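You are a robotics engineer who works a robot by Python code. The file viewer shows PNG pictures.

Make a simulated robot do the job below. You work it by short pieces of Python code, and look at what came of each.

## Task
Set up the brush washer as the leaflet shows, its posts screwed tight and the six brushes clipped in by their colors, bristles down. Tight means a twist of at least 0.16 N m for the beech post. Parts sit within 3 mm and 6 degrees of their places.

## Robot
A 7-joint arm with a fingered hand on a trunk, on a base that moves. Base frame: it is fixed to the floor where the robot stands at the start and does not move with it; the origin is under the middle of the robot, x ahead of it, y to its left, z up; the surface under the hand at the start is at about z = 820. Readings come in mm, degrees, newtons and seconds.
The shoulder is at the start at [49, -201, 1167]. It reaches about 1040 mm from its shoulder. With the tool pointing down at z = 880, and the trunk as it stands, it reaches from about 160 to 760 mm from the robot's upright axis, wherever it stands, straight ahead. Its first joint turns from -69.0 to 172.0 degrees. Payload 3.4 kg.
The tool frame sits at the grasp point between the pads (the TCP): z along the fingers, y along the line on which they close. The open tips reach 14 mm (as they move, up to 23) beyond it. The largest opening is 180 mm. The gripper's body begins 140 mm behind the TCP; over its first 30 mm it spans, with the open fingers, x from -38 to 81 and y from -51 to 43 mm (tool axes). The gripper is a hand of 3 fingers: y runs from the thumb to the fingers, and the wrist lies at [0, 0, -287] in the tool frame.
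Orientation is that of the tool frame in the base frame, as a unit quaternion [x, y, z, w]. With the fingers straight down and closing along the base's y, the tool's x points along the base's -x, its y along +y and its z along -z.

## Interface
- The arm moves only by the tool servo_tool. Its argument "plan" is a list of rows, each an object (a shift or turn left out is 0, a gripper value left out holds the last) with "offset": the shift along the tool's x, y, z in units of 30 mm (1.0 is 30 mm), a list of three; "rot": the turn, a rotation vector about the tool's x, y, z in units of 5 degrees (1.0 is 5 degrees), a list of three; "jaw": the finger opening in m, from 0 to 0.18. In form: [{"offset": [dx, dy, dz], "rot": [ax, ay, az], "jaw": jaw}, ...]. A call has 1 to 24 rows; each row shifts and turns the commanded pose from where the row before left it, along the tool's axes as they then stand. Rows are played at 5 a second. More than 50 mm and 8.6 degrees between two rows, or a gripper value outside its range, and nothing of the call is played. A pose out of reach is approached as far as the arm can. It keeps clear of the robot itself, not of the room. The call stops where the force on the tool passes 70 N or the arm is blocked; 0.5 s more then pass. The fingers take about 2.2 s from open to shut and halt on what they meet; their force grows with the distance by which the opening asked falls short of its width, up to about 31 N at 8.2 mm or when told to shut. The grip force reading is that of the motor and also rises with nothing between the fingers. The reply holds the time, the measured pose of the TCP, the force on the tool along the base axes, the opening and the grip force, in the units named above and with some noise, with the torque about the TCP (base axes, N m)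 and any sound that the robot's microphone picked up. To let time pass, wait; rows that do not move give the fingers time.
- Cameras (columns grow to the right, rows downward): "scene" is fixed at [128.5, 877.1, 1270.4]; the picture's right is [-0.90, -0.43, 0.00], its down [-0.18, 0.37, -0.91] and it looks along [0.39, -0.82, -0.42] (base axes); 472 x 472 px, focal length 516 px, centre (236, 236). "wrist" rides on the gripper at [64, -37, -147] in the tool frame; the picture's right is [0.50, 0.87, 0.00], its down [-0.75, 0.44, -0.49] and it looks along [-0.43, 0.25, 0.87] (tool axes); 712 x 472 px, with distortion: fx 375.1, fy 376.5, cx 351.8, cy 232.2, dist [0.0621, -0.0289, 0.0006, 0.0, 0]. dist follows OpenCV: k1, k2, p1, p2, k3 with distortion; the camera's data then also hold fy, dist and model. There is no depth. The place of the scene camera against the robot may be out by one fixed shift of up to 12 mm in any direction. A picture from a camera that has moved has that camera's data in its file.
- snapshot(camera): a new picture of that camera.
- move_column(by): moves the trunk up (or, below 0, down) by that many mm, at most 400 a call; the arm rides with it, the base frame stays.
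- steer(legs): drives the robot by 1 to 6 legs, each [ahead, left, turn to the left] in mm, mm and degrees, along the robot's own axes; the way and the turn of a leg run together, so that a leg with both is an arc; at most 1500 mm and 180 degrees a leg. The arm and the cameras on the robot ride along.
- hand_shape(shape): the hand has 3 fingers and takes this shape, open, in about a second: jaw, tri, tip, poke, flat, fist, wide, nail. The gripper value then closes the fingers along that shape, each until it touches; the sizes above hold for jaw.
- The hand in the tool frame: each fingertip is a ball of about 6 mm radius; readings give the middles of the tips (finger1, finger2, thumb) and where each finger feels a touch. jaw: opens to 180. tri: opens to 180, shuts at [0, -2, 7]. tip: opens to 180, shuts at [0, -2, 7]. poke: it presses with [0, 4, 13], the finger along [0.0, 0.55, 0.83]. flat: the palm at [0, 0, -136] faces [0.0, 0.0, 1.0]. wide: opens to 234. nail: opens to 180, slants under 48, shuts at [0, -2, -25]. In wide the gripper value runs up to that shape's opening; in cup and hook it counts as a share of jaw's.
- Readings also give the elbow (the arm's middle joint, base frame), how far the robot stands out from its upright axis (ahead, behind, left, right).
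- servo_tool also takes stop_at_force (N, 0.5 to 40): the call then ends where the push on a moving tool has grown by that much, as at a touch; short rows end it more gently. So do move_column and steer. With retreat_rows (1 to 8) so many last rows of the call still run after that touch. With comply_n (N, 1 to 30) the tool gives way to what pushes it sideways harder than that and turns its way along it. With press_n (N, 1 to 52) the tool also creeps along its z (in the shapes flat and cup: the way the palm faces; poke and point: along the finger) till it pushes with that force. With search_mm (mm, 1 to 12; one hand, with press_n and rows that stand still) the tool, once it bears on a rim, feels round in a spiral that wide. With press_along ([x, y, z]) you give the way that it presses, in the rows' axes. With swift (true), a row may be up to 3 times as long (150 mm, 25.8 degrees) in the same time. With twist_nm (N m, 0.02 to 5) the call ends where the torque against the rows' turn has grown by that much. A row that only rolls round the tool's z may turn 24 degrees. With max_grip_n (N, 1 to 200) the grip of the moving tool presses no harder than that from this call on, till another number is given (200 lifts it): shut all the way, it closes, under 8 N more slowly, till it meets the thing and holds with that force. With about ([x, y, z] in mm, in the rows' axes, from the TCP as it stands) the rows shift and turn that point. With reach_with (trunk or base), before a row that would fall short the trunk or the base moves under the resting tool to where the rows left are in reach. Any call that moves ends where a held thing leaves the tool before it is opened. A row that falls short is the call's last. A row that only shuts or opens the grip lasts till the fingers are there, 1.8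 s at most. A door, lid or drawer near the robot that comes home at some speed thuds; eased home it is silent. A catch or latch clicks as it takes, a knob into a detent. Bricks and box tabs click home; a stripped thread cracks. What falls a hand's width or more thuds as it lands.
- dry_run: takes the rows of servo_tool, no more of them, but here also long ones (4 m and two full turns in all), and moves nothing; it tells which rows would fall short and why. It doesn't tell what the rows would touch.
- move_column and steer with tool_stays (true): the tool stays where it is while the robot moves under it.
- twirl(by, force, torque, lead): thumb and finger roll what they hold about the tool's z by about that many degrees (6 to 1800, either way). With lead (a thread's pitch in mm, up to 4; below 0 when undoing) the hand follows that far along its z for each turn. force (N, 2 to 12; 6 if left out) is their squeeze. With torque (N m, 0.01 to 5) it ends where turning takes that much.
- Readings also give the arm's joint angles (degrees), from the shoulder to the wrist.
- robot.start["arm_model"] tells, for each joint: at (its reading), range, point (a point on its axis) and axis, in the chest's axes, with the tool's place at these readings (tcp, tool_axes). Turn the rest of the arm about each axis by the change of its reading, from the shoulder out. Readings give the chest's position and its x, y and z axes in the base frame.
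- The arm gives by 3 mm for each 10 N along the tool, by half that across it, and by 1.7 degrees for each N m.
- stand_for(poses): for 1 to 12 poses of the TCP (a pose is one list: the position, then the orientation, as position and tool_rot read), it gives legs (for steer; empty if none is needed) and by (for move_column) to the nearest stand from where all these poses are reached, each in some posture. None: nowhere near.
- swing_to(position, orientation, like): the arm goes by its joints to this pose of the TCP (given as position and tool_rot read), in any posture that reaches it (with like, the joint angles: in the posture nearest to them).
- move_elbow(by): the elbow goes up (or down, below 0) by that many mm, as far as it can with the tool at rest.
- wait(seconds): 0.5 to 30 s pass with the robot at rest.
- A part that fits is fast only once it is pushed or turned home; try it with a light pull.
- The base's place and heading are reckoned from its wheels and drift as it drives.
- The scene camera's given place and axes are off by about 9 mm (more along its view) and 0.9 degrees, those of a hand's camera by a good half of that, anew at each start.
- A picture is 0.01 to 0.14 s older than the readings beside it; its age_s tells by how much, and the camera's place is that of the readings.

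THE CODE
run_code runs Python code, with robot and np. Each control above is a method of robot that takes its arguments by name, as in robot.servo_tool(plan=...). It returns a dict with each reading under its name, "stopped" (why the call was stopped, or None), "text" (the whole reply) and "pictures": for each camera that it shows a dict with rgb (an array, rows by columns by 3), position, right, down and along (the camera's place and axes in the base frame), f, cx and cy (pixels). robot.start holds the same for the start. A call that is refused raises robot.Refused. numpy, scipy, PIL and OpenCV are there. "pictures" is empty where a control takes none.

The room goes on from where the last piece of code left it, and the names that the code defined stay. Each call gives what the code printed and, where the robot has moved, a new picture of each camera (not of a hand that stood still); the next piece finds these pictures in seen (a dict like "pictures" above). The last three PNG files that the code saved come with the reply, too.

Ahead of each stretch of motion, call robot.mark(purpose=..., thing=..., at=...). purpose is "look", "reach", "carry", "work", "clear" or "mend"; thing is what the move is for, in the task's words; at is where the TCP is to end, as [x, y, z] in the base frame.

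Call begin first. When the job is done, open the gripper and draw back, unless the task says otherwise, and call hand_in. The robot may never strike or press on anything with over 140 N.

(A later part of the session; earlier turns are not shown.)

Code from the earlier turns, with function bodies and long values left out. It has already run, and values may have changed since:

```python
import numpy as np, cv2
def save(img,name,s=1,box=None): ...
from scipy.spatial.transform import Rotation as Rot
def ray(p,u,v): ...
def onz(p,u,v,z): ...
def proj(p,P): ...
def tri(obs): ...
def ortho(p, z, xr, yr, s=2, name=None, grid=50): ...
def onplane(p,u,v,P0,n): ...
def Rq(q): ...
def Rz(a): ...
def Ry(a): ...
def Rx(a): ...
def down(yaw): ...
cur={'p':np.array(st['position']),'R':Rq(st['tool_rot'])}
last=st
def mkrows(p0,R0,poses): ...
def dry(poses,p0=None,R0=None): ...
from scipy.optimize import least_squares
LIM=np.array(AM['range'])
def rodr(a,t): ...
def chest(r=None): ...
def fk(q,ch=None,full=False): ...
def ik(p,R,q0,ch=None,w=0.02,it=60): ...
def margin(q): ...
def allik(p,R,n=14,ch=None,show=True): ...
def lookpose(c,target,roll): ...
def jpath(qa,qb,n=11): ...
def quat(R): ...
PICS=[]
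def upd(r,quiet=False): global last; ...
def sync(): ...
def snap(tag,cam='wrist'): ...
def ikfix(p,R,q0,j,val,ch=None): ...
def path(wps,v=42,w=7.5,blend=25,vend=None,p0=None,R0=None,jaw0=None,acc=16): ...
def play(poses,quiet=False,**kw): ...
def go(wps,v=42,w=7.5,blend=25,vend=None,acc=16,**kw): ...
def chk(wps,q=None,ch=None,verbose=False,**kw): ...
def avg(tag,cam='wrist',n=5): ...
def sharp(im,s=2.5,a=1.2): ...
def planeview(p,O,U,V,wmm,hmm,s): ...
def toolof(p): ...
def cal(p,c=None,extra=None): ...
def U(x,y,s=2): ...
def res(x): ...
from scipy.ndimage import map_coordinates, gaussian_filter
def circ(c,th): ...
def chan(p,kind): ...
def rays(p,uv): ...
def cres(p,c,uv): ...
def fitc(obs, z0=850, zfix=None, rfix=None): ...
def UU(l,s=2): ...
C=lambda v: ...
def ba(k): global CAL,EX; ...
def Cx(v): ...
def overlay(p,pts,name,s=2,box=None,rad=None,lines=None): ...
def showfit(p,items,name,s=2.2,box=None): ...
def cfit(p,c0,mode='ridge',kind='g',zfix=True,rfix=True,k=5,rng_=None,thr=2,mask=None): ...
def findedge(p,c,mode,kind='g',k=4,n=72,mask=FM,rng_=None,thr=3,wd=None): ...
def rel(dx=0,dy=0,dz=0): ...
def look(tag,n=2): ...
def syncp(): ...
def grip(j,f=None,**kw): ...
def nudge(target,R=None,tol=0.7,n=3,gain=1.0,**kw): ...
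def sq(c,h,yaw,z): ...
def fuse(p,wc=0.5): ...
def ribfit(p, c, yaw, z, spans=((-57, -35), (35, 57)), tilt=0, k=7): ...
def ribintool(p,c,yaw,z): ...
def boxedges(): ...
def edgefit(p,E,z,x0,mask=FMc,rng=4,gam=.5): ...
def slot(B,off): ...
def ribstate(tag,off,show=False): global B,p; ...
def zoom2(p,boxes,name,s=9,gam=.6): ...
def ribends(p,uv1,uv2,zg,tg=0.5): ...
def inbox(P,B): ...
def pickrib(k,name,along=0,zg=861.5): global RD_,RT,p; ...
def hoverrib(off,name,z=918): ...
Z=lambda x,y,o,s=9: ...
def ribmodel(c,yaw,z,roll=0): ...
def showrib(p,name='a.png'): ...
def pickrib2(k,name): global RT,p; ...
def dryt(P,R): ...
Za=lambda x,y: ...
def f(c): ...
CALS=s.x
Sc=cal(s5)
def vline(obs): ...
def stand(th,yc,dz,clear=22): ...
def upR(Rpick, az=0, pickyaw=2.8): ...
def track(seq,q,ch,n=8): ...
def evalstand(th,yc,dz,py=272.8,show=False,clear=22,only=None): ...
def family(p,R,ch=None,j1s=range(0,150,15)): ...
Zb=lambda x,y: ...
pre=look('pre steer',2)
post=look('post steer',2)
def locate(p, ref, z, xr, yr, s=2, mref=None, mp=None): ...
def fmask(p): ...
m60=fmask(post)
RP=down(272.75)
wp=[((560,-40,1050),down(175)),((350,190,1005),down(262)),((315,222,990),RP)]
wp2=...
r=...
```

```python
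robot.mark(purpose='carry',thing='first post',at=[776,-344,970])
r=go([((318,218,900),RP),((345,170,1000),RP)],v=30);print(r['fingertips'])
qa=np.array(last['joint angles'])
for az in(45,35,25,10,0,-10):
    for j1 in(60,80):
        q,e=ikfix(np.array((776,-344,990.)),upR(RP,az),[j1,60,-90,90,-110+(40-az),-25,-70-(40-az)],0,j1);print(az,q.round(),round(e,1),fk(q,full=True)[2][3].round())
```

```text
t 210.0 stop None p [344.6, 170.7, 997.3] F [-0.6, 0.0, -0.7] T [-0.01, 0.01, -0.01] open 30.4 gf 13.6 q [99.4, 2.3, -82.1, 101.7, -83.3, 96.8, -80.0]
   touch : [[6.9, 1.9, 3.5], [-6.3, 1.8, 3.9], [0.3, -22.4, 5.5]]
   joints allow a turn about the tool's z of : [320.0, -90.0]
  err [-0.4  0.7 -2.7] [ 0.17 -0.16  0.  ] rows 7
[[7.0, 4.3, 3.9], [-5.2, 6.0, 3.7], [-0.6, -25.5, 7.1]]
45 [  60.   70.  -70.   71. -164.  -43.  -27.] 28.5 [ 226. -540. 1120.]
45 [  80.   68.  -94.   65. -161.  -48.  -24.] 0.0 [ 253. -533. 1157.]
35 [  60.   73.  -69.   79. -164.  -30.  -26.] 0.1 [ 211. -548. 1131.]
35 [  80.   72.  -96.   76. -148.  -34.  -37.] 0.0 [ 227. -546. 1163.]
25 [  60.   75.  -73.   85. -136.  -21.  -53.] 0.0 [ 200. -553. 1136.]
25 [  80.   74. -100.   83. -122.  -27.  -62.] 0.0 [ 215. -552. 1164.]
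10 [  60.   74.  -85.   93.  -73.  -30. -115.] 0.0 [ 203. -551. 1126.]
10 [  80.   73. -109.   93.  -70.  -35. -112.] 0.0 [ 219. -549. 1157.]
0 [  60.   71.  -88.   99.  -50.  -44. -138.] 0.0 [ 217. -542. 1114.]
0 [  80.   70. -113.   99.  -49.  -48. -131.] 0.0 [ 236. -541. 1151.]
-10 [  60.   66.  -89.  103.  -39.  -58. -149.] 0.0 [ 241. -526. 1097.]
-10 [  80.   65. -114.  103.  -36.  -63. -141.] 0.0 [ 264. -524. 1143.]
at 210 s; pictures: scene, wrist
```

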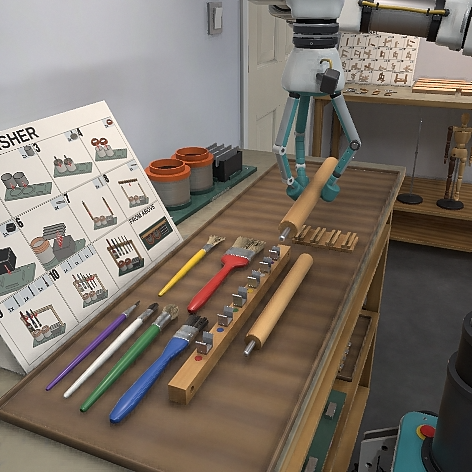

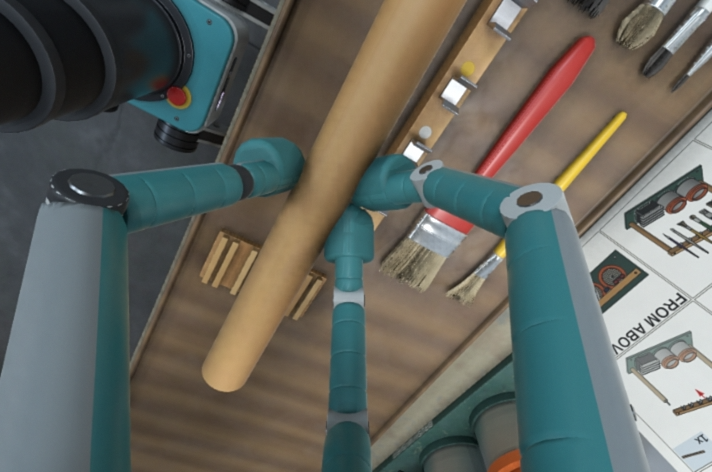

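```python
def cylpts(p,A,d,r,ts):
    C=A+ts[:,None]*d;v=p['position']-C;v-=(v@d)[:,None]*d;D=np.linalg.norm(v,axis=1)[:,None];v/=D;n=np.cross(d,v);c=r/D;s=np.sqrt(1-c*c)
    return C+r*(c*v+s*n),C+r*(c*v-s*n),C
def scan(p,uv,nn,k,feat):
    s=np.arange(-k-2,k+2.01,.1);X=uv[:,None,:]+s[None,:,None]*nn[:,None,:]
    pr=np.stack([map_coordinates(gaussian_filter(feat[...,c],.6),[X[...,1],X[...,0]],order=1,mode='nearest') for c in range(feat.shape[2])],-1)
    g=np.linalg.norm(np.gradient(gaussian_filter(pr,(0,5,0)),axis=1),axis=2)*10;g[:,np.abs(s)>k]=0;j=g.argmax(1);m=g.max(1)
    return uv+s[j][:,None]*nn,(m>3)&(np.abs(s[j])<k-.15)&(uv[:,0]>3)&(uv[:,0]<708)&(uv[:,1]>3)&(uv[:,1]<468)
def postfit(p,x0,spans=((-115,-45),(28,80)),r=13.1,ks=(6,3,1.5),end=True):
    # in the tool frame: axis through (0,y,z), slopes sy, sz, lower end at x=e
    feat=p['rgb'].astype(float);x=np.array(x0,float);ts=np.concatenate([np.arange(a,b,2.) for a,b in spans])
    def geo(x):
        d=p['Rt']@np.array([1,x[2],x[3]]);d/=np.linalg.norm(d);return p['tp']+p['Rt']@np.array([0,x[0],x[1]]),d
    def model(x):
        A,d=geo(x);a,b,C=cylpts(p,A,d,r,ts);E=A+x[4]*d;v=p['position']-E;v-=(v@d)*d;v/=np.linalg.norm(v);n=np.cross(d,v);th=np.radians(np.linspace(-60,60,15))
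        return proj(p,a),proj(p,b),proj(p,E+r*(np.cos(th)[:,None]*v+np.sin(th)[:,None]*n))
    for k in ks:
        M=model(x);obs=[]
        for uv in M:
            t=np.gradient(uv,axis=0);t/=np.linalg.norm(t,axis=1)[:,None];nn=np.c_[t[:,1],-t[:,0]];e,ok=scan(p,uv,nn,k,feat);obs.append((e,nn,ok))
        f=lambda x:np.concatenate([((e-uv)*nn).sum(1)[ok] for uv,(e,nn,ok) in zip(model(x),obs)]+[(x-x0)*np.array([.01,.05,.5,1,.01])])
        s=least_squares(f,x,loss='cauchy',f_scale=.4);x=s.x
    A,d=geo(x);return x,A+x[4]*d,d,round(float(np.median(np.abs(s.fun))),2),[e[ok] for e,nn,ok in obs]
p=look('post2 lifted');PX,Eb,dd,m,obs=postfit(p,[-10,4.5,0,0,-125]);print(np.round(PX,3).tolist(),m,[len(o) for o in obs])
showfit(p,[(None,o) for o in obs],'a.png',2)
qb,e=ikfix(np.array((745,-365,1010.)),upR(RP,28),[70,73,-85,80,-125,-25,-60],0,72);print(qb,e)
for t in np.linspace(0,1,11):
    q=qa+(qb-qa)*t;P,R,pts,_=fk(q,full=True);print(round(t,1),P.round(),'z',R[:,2].round(2),'foot',(P+R@[-125,-10,4]).round(),'pin',(P+R@[155,-10,4]).round(),'el',pts[3].round())
```

```text
[-10.603, 2.554, -0.022, 0.042, -125.793] 0.1 [56, 51, 9]
[  72.     80.51  -86.27   87.14 -139.91  -25.62  -45.59] 2.8158658647451587e-12
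0.0 [343. 174. 999.] z [ 0.01 -0.   -1.  ] foot [339.  49. 995.] pin [326. 328. 994.] el [ 452. -162. 1241.]
0.1 [414. 199. 986.] z [ 0.04  0.22 -0.97] foot [382.  82. 954.] pin [ 431.  351. 1017.] el [ 455. -214. 1223.]
0.2 [497. 203. 981.] z [ 0.14  0.4  -0.91] foot [444. 105. 924.] pin [ 543.  338. 1043.] el [ 449. -267. 1204.]
0.3 [584. 182. 980.] z [ 0.29  0.52 -0.8 ] foot [518. 108. 903.] pin [ 650.  291. 1069.] el [ 436. -318. 1187.]
0.4 [666. 135. 982.] z [ 0.45  0.58 -0.68] foot [596.  87. 889.] pin [ 741.  215. 1092.] el [ 415. -367. 1172.]
0.5 [735.  66. 985.] z [ 0.6   0.58 -0.55] foot [670.  41. 881.] pin [ 807.  119. 1112.] el [ 387. -412. 1160.]
0.6 [784. -19. 990.] z [ 0.72  0.55 -0.41] foot [729. -25. 877.] pin [ 845.   12. 1129.] el [ 353. -454. 1152.]
0.7 [ 809. -111.  995.] z [ 0.81  0.51 -0.28] foot [ 769. -105.  876.] pin [ 855.  -94. 1142.] el [ 314. -491. 1148.]
0.8 [ 809. -203. 1001.] z [ 0.87  0.47 -0.16] foot [ 784. -191.  878.] pin [ 838. -194. 1153.] el [ 270. -522. 1149.]
0.9 [ 787. -289. 1006.] z [ 0.89  0.46 -0.07] foot [ 776. -276.  882.] pin [ 799. -282. 1160.] el [ 224. -547. 1156.]
1.0 [ 745. -365. 1010.] z [0.88 0.47 0.  ] foot [ 744. -354.  885.] pin [ 744. -354. 1165.] el [ 176. -565. 1168.]
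at 210 s; pictures: a.png
```

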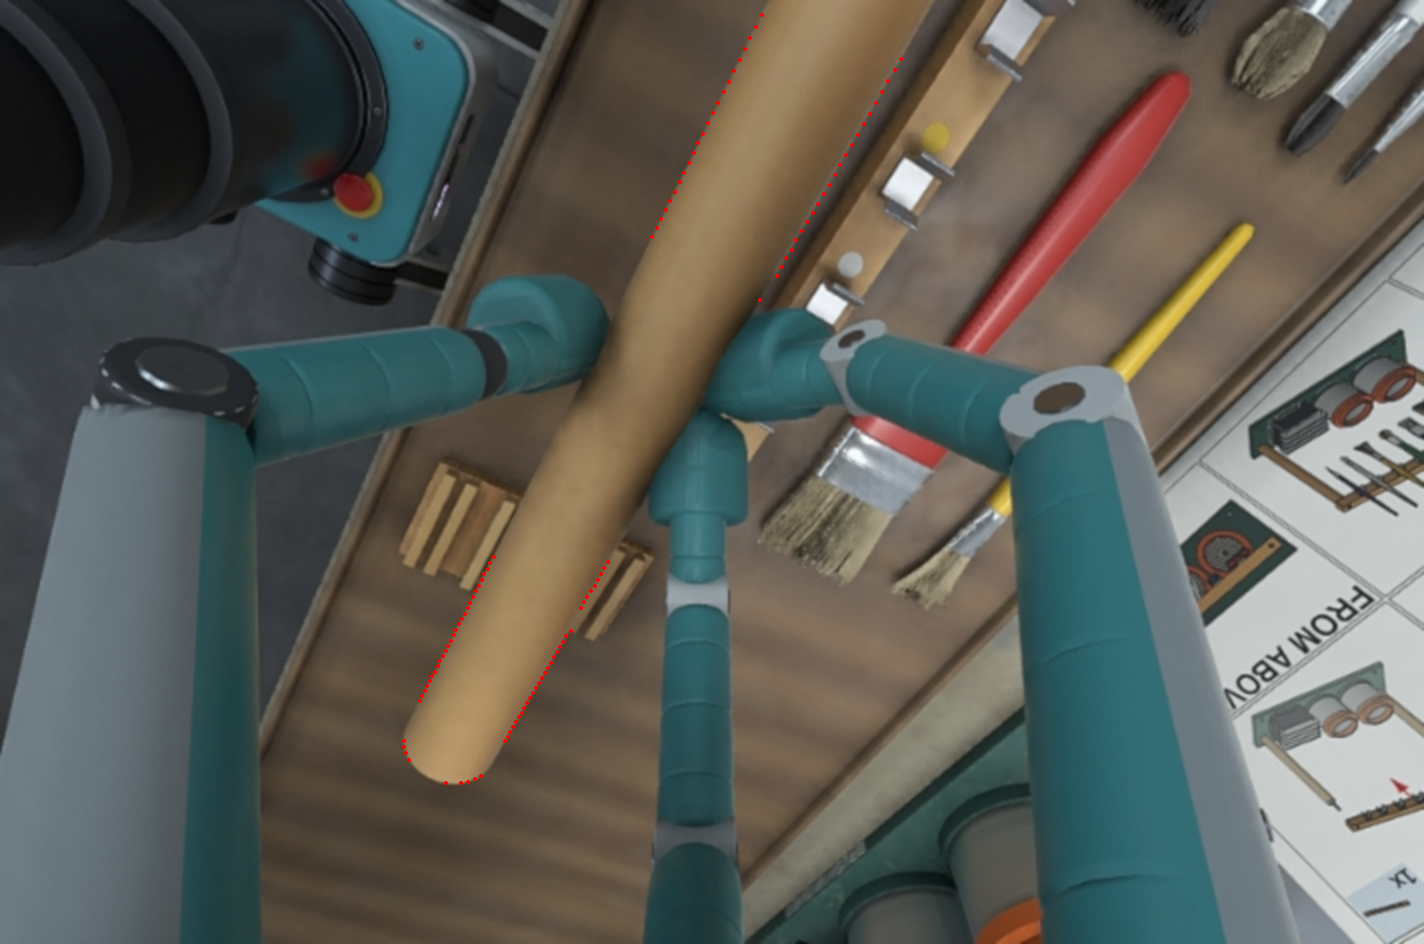

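```python
def wristpath(qa,qb,pts_,n,ch=None):
    # TCP along the polyline pts_, wrist joints going evenly from qa to qb
    pts_=np.array(pts_,float);S=np.r_[0,np.cumsum(np.linalg.norm(np.diff(pts_,axis=0),axis=1))];out=[];qs=[]
    for t in np.linspace(0,1,n+1)[1:]:
        P=np.array([np.interp(t*S[-1],S,pts_[:,k]) for k in range(3)]);ql=qa+(qb-qa)*t
        f=lambda x:np.r_[fk(np.r_[x,ql[4:]],ch)[0]-P,(x-ql[:4])*.05]
        x=least_squares(f,ql[:4] if not qs else qs[-1][:4],bounds=(LIM[:4,0],LIM[:4,1])).x;q=np.r_[x,ql[4:]];qs.append(q);out.append((P,fk(q,ch)[1]))
    return out,qs
SR=np.array([776,-344.1,846.]);SL=np.array([783.2,26.9,846.])
def postR(az,PX):
    # tool orientation that makes the held post upright, tool z toward az
    R=upR(RP,az);d=R@np.array([1,PX[2],PX[3]]);d/=np.linalg.norm(d);ax=np.cross(d,[0,0,1.]);return Rot.from_rotvec(ax).as_matrix()@R
def footoff(PX): return np.array([PX[4],PX[0]+PX[2]*PX[4],PX[1]+PX[3]*PX[4]])
Rh=postR(25,PX);Ph=SR+np.array([-25,-12,35])-Rh@footoff(PX);print(Ph)
qb,e=ikfix(Ph,Rh,[70,73,-85,80,-125,-25,-60],0,75);print(qb,e)
wps,qs=wristpath(qa,qb,[cur['p'],(520,-150,1040),(640,-370,1030),Ph],8)
for (P,R),q in zip(wps,qs):print(P.round(),R[:,2].round(2),'foot',(P+R@footoff(PX)).round(),q.round(),fk(q,full=True)[2][3].round())
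wps[-1]=(Ph,Rh);dry(wps)
```

```text
[ 753.17 -366.78 1006.59]
[  75.     78.72  -93.61   85.09 -125.34  -29.05  -57.89] 3.645052160483927e-13
[ 389.   90. 1010.] [ 0.17  0.24 -0.95] foot [376. -32. 980.] [105.  27. -84. 122. -89.  81. -77.] [ 427. -325. 1269.]
[ 432.   10. 1020.] [ 0.31  0.44 -0.84] foot [394. -91. 955.] [104.  53. -87. 133. -94.  65. -74.] [ 333. -474. 1248.]
[ 476.  -70. 1030.] [ 0.5   0.54 -0.68] foot [ 416. -133.  939.] [ 97.  77. -85. 138. -99.  50. -72.] [ 204. -558. 1210.]
[ 520. -150. 1040.] [ 0.68  0.51 -0.52] foot [ 457. -180.  935.] [  90.   92.  -85.  137. -104.   34.  -69.] [ 107. -580. 1203.]
[ 564. -230. 1036.] [ 0.81  0.44 -0.39] foot [ 509. -237.  923.] [  85.   99.  -87.  130. -110.   18.  -66.] [  60. -581. 1207.]
[ 608. -311. 1033.] [ 0.89  0.37 -0.26] foot [ 567. -304.  913.] [  81.  100.  -90.  121. -115.    2.  -63.] [  51. -581. 1209.]
[ 663. -369. 1025.] [ 0.93  0.35 -0.11] foot [ 642. -359.  901.] [  78.   95.  -93.  106. -120.  -13.  -61.] [  88. -581. 1199.]
[ 753. -367. 1007.] [0.91 0.42 0.04] foot [ 751. -356.  881.] [  75.   79.  -94.   85. -125.  -29.  -58.] [ 187. -562. 1165.]
every row is in reach
fingertips at the last pose, as now bent (base frame): [[759.0, -370.0, 1012.0], [760.0, -371.0, 999.0], [749.0, -341.0, 1005.0]]
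at 210 s; pictures: scene, wrist
```

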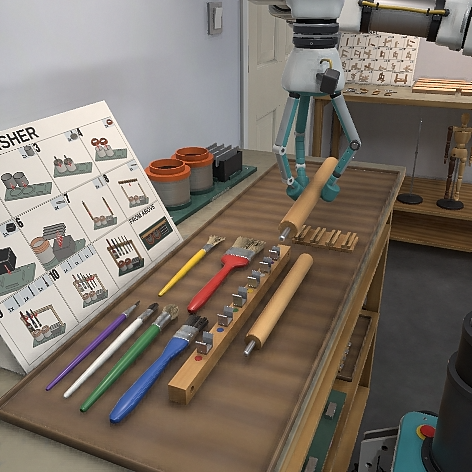

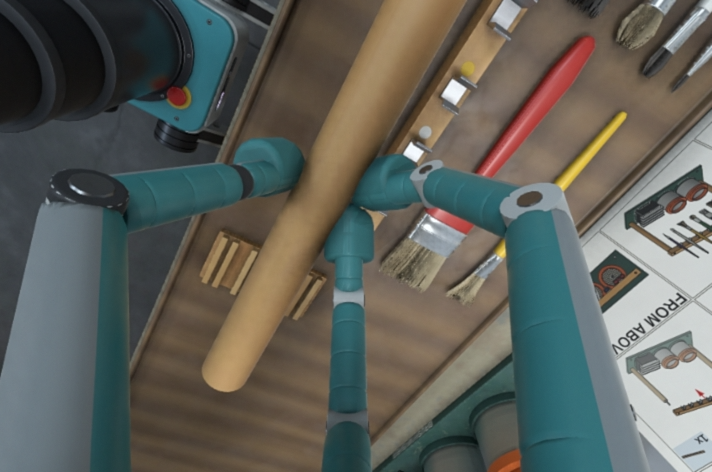

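```python
wps,qs=wristpath(qa,qb,[cur['p'],(585,-150,1065),(680,-385,1040),Ph],8);wps[-1]=(Ph,Rh)
for (P,R),q in zip(wps,qs):print(P.round(),'foot',(P+R@footoff(PX)).round(),q.round())
if dry(wps)['text'].startswith('every'):
    ps=path(wps,v=38,w=6.5)
    r=play(ps);print(r['elbow'],r['fingertips'])
    p=look('post over R');PX,Eb,dd,m,obs=postfit(p,PX,ks=(8,4,2,1.5));print(np.round(PX,3).tolist(),m,[len(o) for o in obs],Eb,dd.round(3).tolist())
    showfit(p,[(None,o) for o in obs]+[([SR[0],SR[1],846,4],None)],'a.png',2.2)
```

```text
[ 400.   97. 1015.] foot [384. -24. 983.] [104.  27. -84. 120. -89.  81. -77.]
[ 455.   23. 1030.] foot [414. -76. 963.] [104.  51. -85. 130. -94.  65. -74.]
[ 510.  -50. 1045.] foot [ 452. -113.  952.] [ 97.  71. -84. 132. -99.  50. -72.]
[ 565. -123. 1060.] foot [ 507. -154.  952.] [  92.   83.  -84.  130. -104.   34.  -69.]
[ 607. -204. 1059.] foot [ 558. -212.  943.] [  87.   91.  -87.  125. -110.   18.  -66.]
[ 642. -290. 1050.] foot [ 606. -284.  929.] [  82.   95.  -89.  117. -115.    2.  -63.]
[ 676. -375. 1041.] foot [ 658. -365.  917.] [  78.   94.  -92.  105. -120.  -13.  -61.]
[ 753. -367. 1007.] foot [ 751. -356.  881.] [  75.   79.  -94.   85. -125.  -29.  -58.]
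every row is in reach
fingertips at the last pose, as now bent (base frame): [[760.0, -370.0, 1012.0], [760.0, -371.0, 999.0], [749.0, -341.0, 1005.0]]
t 216.7 stop None p [753.2, -366.0, 1005.1] F [-0.4, -0.3, -0.9] T [-0.04, 0.0, -0.01] open 30.5 gf 13.8 q [106.7, 74.3, -135.5, 85.0, -107.9, -37.9, -68.0]
   touch : [[7.6, 2.1, 4.4], [-5.6, 2.2, 4.6], [0.2, -22.6, 6.3]]
   joints allow a turn about the tool's z of : [240.0, -110.0]
  err [ 0.03  0.78 -1.49] [ 0.15 -0.19 -0.08] rows 24
[214.2, -557.1, 1209.4] [[8.1, 5.4, 4.0], [-5.2, 6.0, 3.7], [0.2, -25.5, 5.5]]
[-10.392, 4.81, -0.021, 0.047, -127.577] 0.09 [61, 58, 15] [ 753.7  -354.67  877.66] [0.002, -0.002, 1.0]
at 217 s; pictures: scene, wrist, a.png
```

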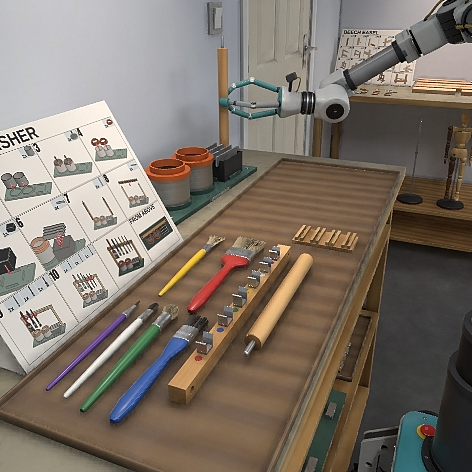

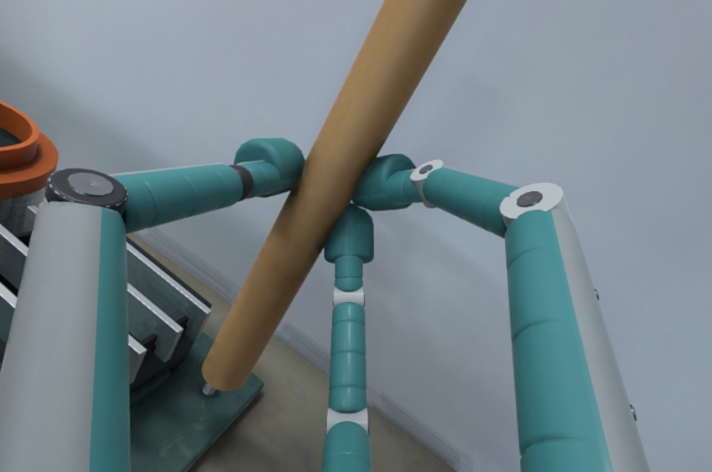

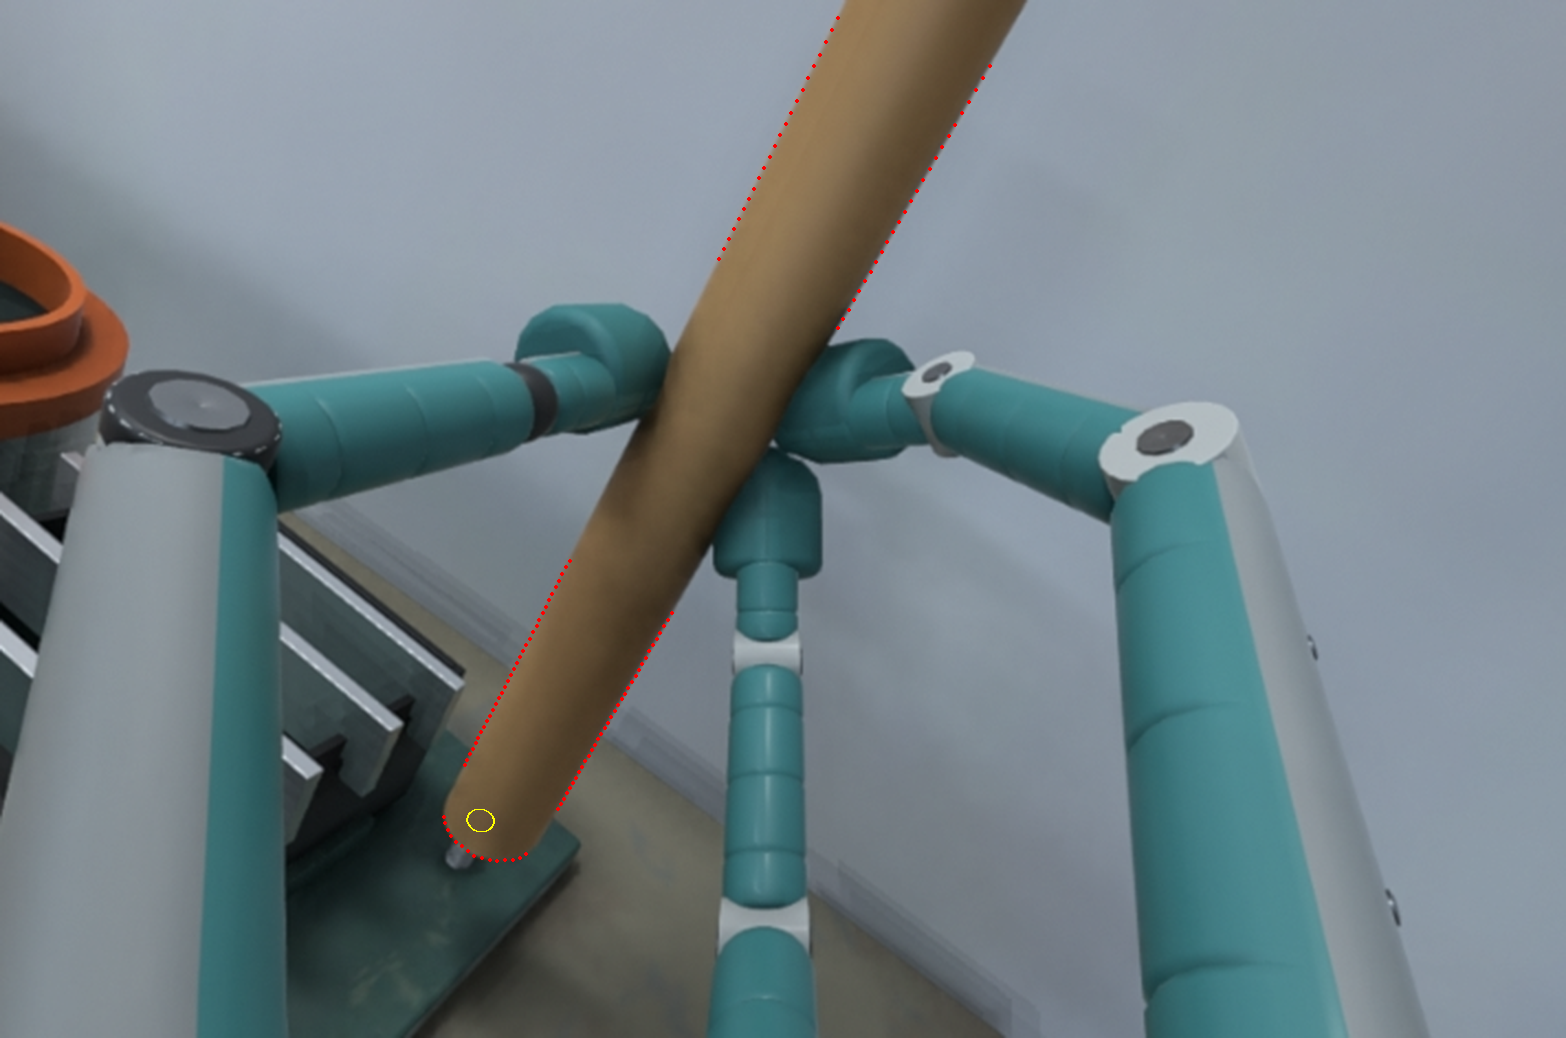

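```python
import inspect
p=look('st0',4)
PX,foot,d,res,obs=postfit(p,PX)
print(PX,foot,d,res,p['tp'])
overlay(p,[SR,SR-[0,0,12.5],foot],'a.png',s=2.2)
s=avg('sc0','scene',4)
print(type(s))
try:
    S=cal(fuse(s),CALS)
except Exception as e:
    print(e);S=Sc
save(S['rgb'],'b.png',2.5)
print(last['text'])
```

```text
[ -10.39    4.84   -0.02    0.05 -127.6 ] [ 753.72 -354.67  877.64] [ 0. -0.  1.] 0.1 [ 753.93 -366.35 1004.78]
<class 'dict'>
time_s: 216.7
position: [753.2, -366.0, 1005.1]
tool_rot: [0.676, 0.141, 0.704, -0.164]
force: [-0.4, -0.3, -0.9]
wrist_torque: [-0.04, 0.0, -0.01]
opening: 30.5
gripper_force: 13.8
shape: jaw
fingertips: [[8.1, 5.4, 4.0], [-5.2, 6.0, 3.7], [0.2, -25.5, 5.5]]
touch: [[7.6, 2.1, 4.4], [-5.6, 2.2, 4.6], [0.2, -22.6, 6.3]]
joint angles: [106.7, 74.3, -135.5, 85.0, -107.9, -37.9, -68.0]
elbow: [214.2, -557.1, 1209.4]
joints allow a turn about the tool's z of: [240.0, -110.0]
trunk travel left (down, up): [-306.0, 237.0]
robot x, y, heading: [19.0, -0.1, 2.7]
stands out: [733.0, 279.0, 243.0, 648.0]
chest position: [44.2, -7.7, 1201.8]
chest axes: [[0.9967, 0.0452, -0.0677], [-0.0449, 0.999, 0.0063], [0.0679, -0.0033, 0.9977]]
at 217 s; pictures: a.png, b.png
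```

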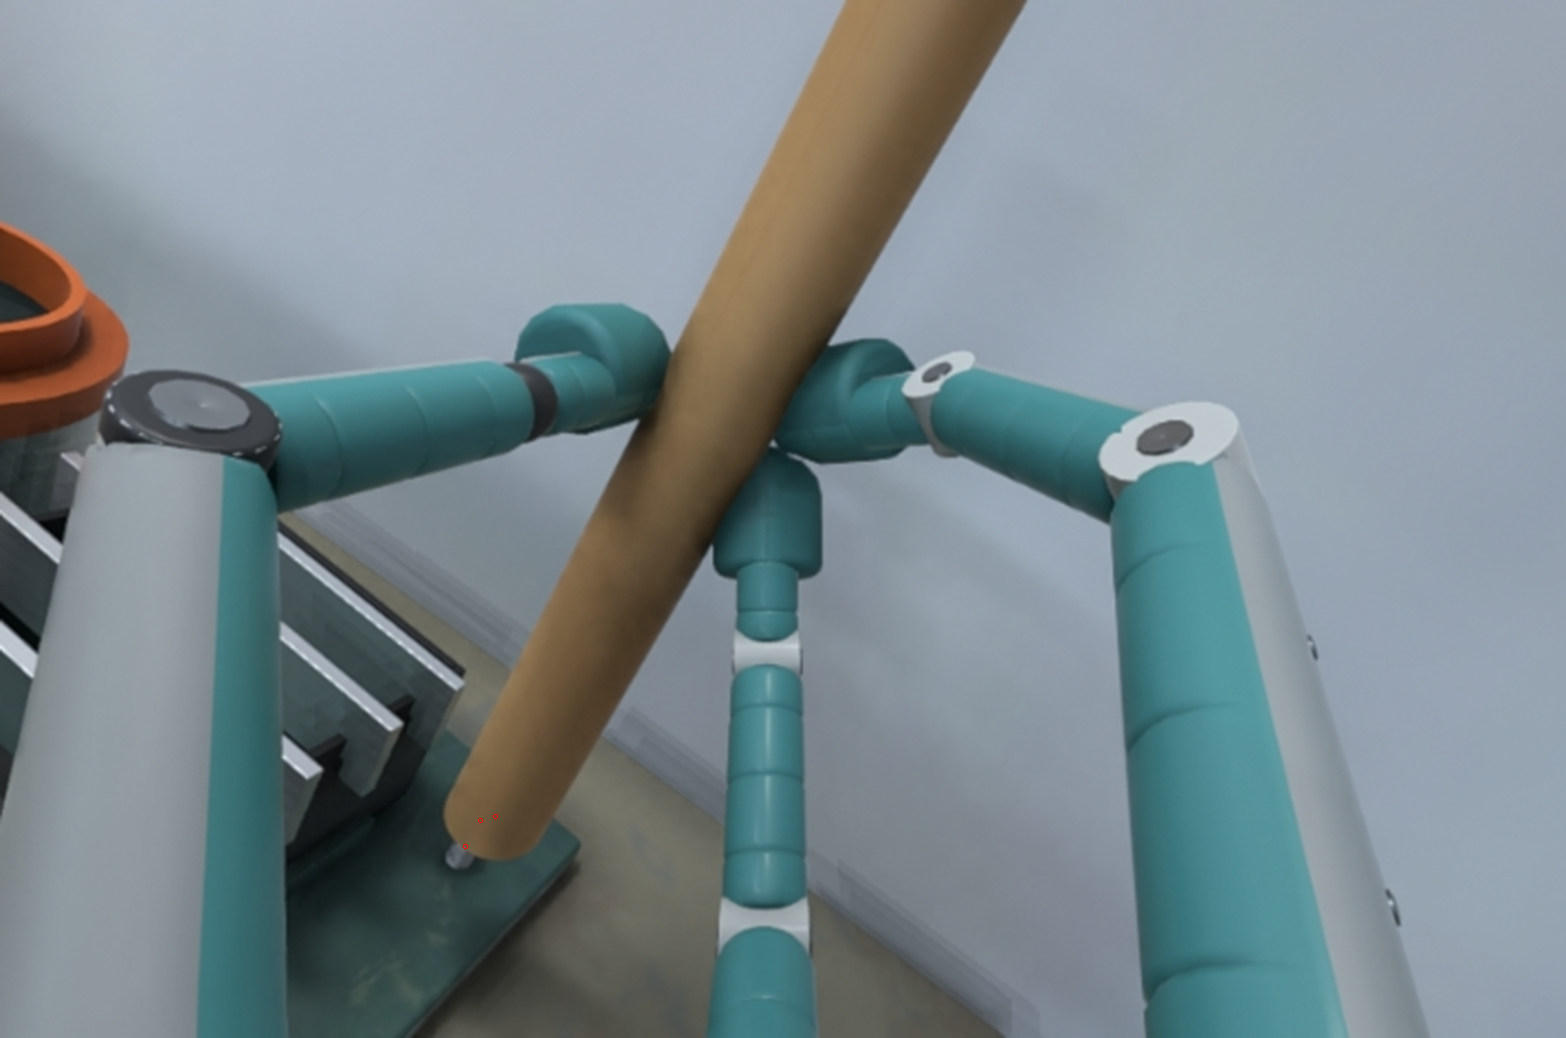

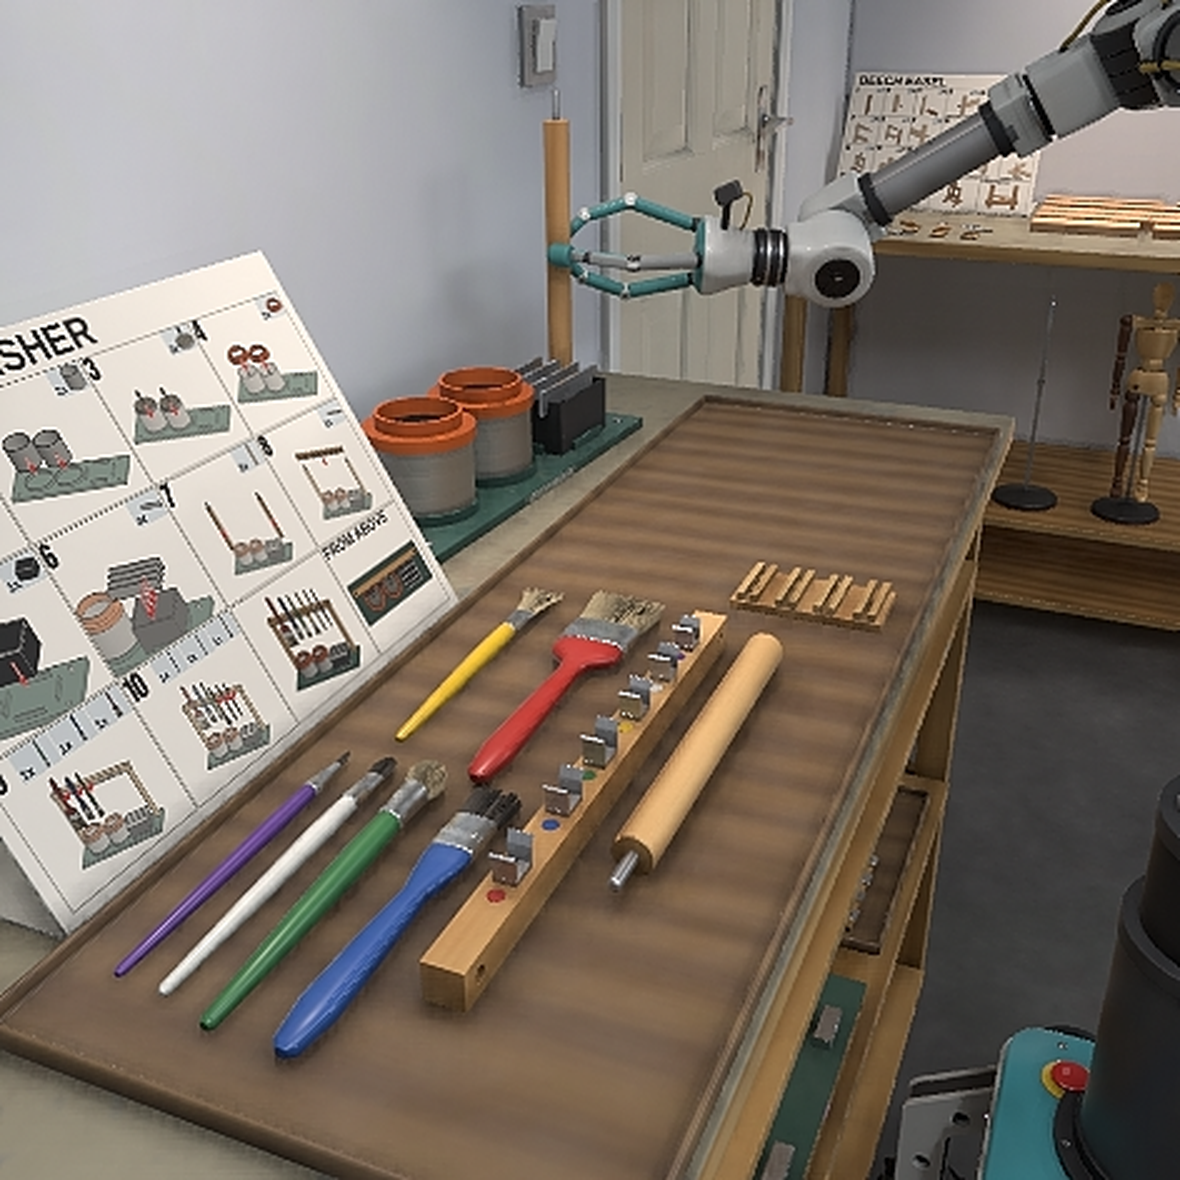

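```python
zoom2(p,[(185,355,275,425)],'a.png',s=14)
print(proj(p,SR),proj(p,SR-[0,0,12.5]),proj(p,foot))
print(list(PICS.keys()))
```

```text
[217.78 372.39] [211.31 384.49] [224.84 370.56]
Traceback (most recent call last):
  File "code96", line 3, in <module>
    print(list(PICS.keys()))
               ^^^^^^^^^
AttributeError: 'list' object has no attribute 'keys'
at 217 s; pictures: a.png
```

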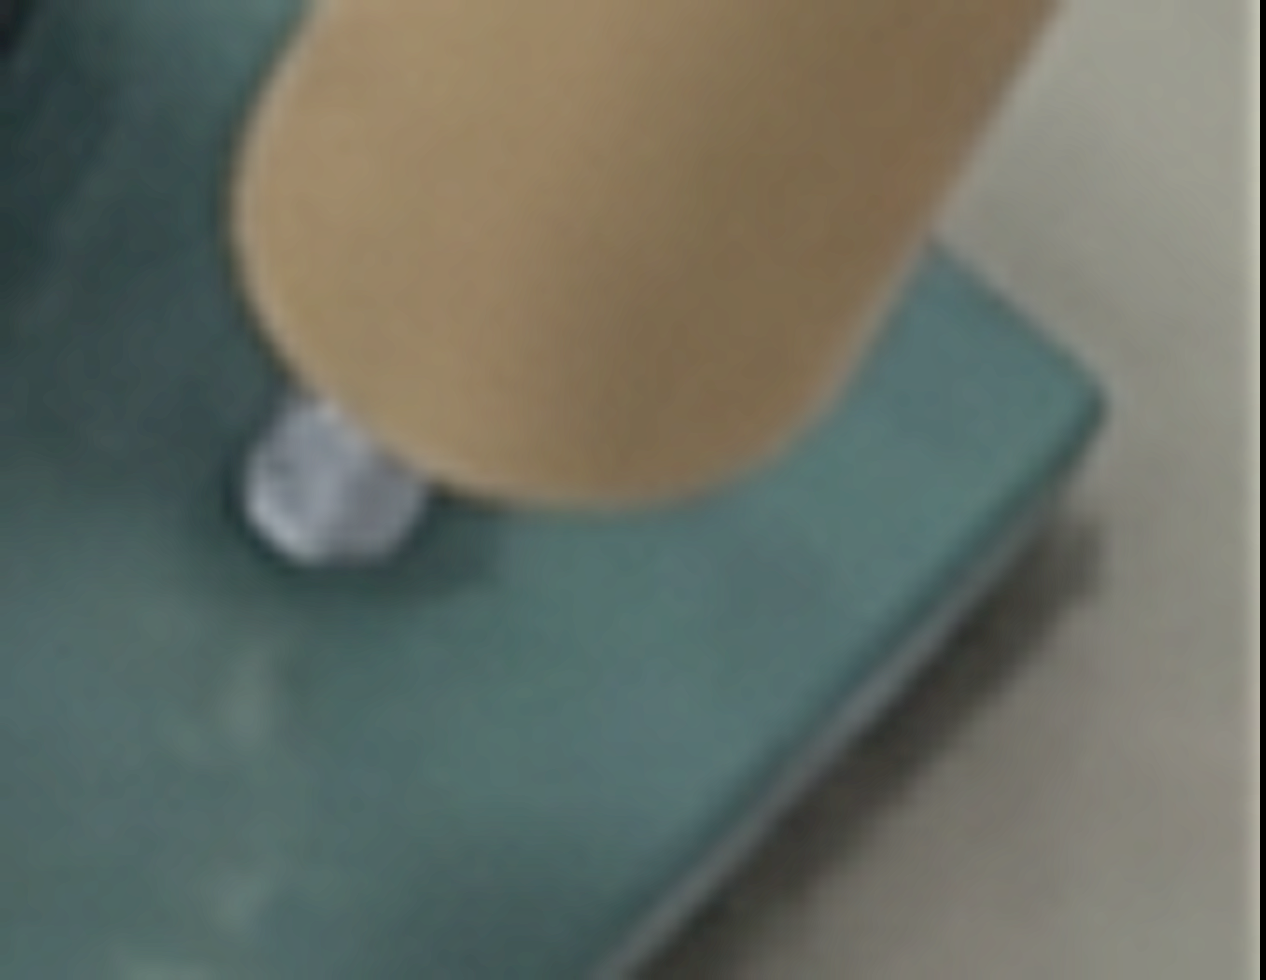

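```python
sb=onz(p,208.3,389.9,833.5);print('stud base',sb, p['position'])
cn=onz(p,185+1110/14-.5,355+400/14-.5,833.5);print('corner',cn)
print(len(PICS),[ (x.get('tag') if isinstance(x,dict) else x[0]) for x in PICS][-60:])
o=ortho(p,833.5,(700,830),(-400,-280),s=8,name='a.png',grid=10)
```

```text
stud base [ 771.58 -345.49  833.5 ] [ 597.47 -402.78 1061.96]
corner [ 804.02 -370.08  833.5 ]
69 ['jar1b', 'scene2', 'jar1c', 'scene3', 'jar1d', 'jar1 over', 'jar2', 'jar2 over', 'jar2 set', 'sv1', 'sv1 over', 'sv2', 'sv2 over', 'rim1', 'rim1 over', 'rim1 set', 'rim2', 'rim2 over', 'box', 'box held', 'box over', 'box rail', 'box rail2', 'ribA', 'scene4', 'ribA held', 'ribA over', 'ribA over2', 'A1', 'A1b', 'A2', 'ribB', 'rib held', 'hover', 'B1', 'B2', 'B2b', 'B3', 'ribC', 'rib held', 'hover', 'C0', 'C1', 'C2', 'C3', 'ribD', 'rib held', 'hover', 'D1', 'D2', 'ribs done', 'scene5', 'pre steer', 'post steer', 'post2', 'post2 held', 'post2 lifted', 'post over R', 'st0', 'sc0']
at 217 s; pictures: a.png
```

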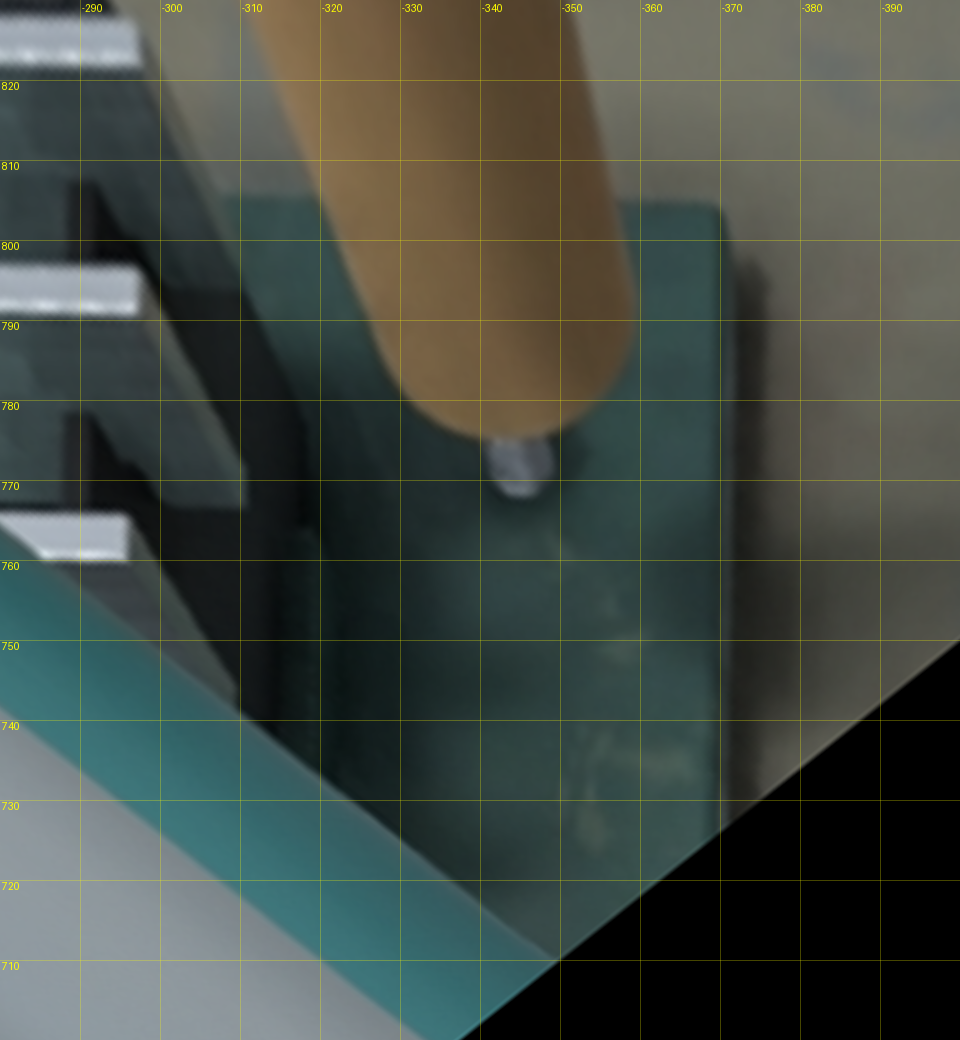

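```python
print(type(PICS[0]), [ (x.get('tag') if isinstance(x,dict) else x[0]) for x in PICS][:12])
def getp(tag): 
    return [x for x in PICS if (x.get('tag') if isinstance(x,dict) else x[0])==tag]
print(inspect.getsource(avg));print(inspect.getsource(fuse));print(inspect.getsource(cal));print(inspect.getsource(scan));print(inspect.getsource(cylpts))
print(proj(Sc,SR),proj(Sc,SR-[0,0,12.5]),proj(Sc,SL))
u,v=proj(Sc,SR);b=(int(u)-20,int(v)-25,int(u)+20,int(v)+15)
overlay(Sc,[SR,SR-[0,0,12.5]],'a.png',s=20,box=b)
overlay(S,[SR,SR-[0,0,12.5],foot+[0,0,40]],'b.png',s=20,box=b)
```

```text
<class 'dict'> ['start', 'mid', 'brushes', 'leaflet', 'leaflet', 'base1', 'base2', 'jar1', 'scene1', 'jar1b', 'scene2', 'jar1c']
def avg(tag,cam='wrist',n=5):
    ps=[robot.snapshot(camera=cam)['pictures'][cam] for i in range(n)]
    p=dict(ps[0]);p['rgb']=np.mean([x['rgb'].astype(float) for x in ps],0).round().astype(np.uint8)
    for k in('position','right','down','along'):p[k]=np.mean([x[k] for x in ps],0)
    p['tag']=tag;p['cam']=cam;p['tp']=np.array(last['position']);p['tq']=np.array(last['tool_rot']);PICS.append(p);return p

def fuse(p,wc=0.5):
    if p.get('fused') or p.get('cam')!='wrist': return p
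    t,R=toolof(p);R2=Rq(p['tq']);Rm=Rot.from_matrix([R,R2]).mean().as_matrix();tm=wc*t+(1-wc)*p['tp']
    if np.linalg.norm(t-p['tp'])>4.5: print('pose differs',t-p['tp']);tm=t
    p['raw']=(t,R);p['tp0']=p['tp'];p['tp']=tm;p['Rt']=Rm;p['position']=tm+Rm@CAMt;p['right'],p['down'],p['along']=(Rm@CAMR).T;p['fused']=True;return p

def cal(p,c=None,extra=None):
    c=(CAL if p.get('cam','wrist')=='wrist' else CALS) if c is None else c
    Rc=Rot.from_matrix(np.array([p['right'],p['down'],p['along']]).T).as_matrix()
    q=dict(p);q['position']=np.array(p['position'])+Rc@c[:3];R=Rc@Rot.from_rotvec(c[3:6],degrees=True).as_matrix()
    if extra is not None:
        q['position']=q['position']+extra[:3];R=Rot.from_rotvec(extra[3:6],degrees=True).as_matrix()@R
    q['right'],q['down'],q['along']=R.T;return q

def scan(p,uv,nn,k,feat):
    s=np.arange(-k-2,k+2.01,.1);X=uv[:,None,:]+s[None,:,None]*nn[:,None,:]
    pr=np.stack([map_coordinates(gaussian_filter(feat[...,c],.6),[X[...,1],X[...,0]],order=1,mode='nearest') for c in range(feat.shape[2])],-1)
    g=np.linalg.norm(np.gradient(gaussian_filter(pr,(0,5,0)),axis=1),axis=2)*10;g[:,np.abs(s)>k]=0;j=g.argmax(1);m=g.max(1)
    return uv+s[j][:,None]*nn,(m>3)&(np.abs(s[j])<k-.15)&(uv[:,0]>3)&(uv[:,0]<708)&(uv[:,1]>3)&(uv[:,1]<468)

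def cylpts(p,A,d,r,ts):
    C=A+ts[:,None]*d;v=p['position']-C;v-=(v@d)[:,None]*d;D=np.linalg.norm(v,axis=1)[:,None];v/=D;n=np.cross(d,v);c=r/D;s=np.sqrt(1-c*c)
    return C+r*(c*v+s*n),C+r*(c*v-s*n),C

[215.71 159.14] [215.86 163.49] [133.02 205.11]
at 217 s; pictures: a.png, b.png
```

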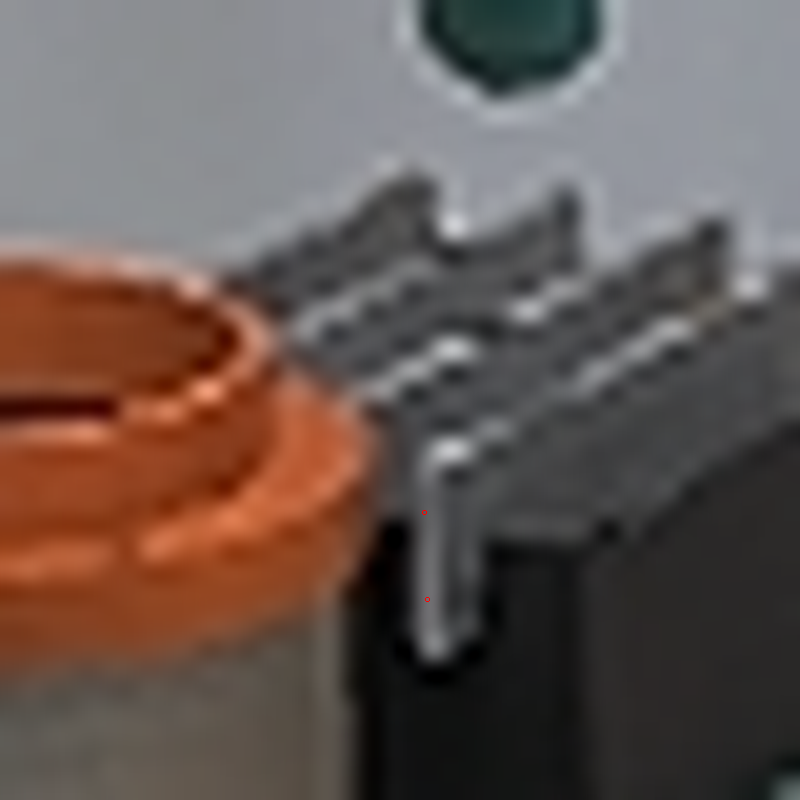

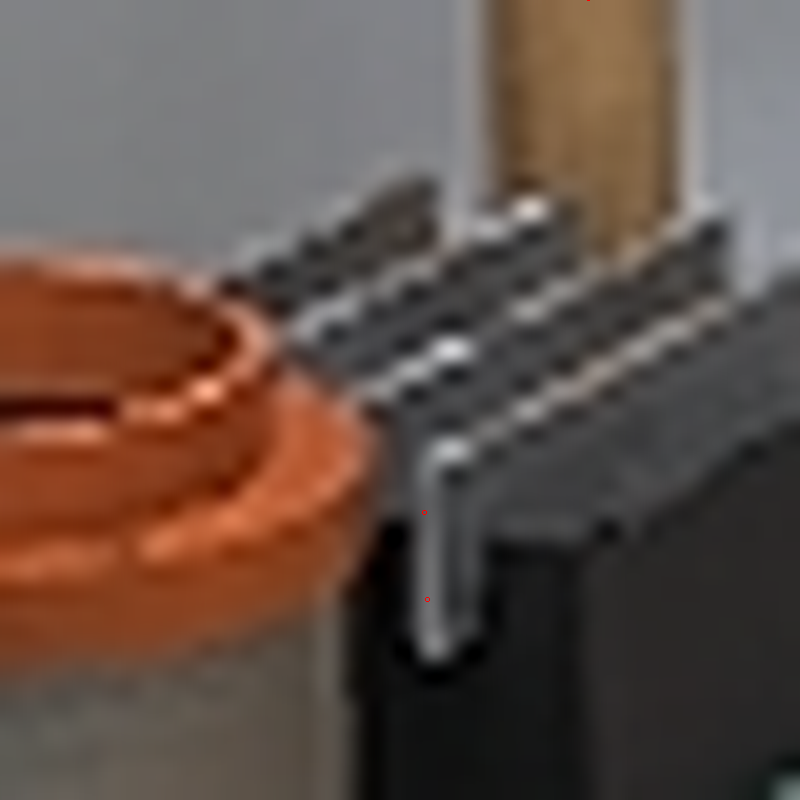

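```python
ea=[x for x in PICS if x.get('cam')=='scene' and x['tag'] in('start','scene1','scene2','scene3')];print([x['tag'] for x in ea])
E=dict(S);E['rgb']=np.mean([x['rgb'].astype(float) for x in ea],0).round().astype(np.uint8)
overlay(E,[SR,SR-[0,0,12.5]],'a.png',s=20,box=b)
for v in range(156,167): print(v,E['rgb'][v,210:222].mean(1).round().astype(int))
# post edges in the scene picture
feat=S['rgb'].astype(float)
ts=np.r_[np.arange(35,100,3.),np.arange(165,245,3.)]
a_,b_,C=cylpts(S,foot,np.array([0,0,1.]),13.1,ts)
ua,ub=proj(S,a_),proj(S,b_);nn=np.tile([1.,0],(len(ts),1))
e1,o1=scan(S,ua,nn,2.5,feat);e2,o2=scan(S,ub,nn,2.5,feat)
dd=((e1-ua)[:,0]+(e2-ub)[:,0])/2;ok=o1&o2
print(np.c_[ts,dd,(e1-e2)[:,0],(ua-ub)[:,0]][ok][::3]);print(np.polyfit(ts[ok],dd[ok],1))
```

```text
['scene1', 'scene2', 'scene3']
156 [108 106 107 110 112 114 114 114 113 113 112 112]
157 [113 114 114 115 114 115 114 113 111 108 107 106]
158 [114 115 113 112 108 110 104 110 111 114 116 117]
159 [121 119 118 116 110 144 132 112 109 113 112 111]
160 [ 84  83  95 115  96 125 131 109 117 112 112 110]
161 [ 81  81  77  74  88 183 119  77  81 108 115 113]
162 [ 84  84  80  78  57 236  72  73  73  81  77  76]
163 [ 85  86  78  80  66 152 122  89  90  85  98  91]
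164 [81 80 85 79 76 65 36 34 37 39 56 69]
165 [82 81 85 87 86 89 42 41 44 36 33 32]
166 [92 87 87 87 78 92 36 30 33 31 33 34]
[[ 35.    -0.45   9.78   9.68]
 [ 44.    -0.35   9.8    9.7 ]
 [ 53.    -0.35   9.83   9.73]
 [ 62.    -0.25   9.86   9.76]
 [ 71.    -0.15   9.89   9.79]
 [ 80.    -0.2    9.61   9.81]
 [ 89.    -0.1    9.64   9.84]
 [165.    -0.05   9.98  10.08]
 [174.     0.05  10.01  10.11]
 [183.     0.1    9.94  10.14]
 [192.     0.2    9.97  10.17]
 [201.     0.25  10.1   10.2 ]
 [210.     0.3   10.03  10.23]
 [219.     0.4   10.06  10.26]
 [228.     0.45  10.19  10.29]
 [237.     0.35  10.62  10.32]]
[ 0.   -0.47]
at 217 s; pictures: a.png
```

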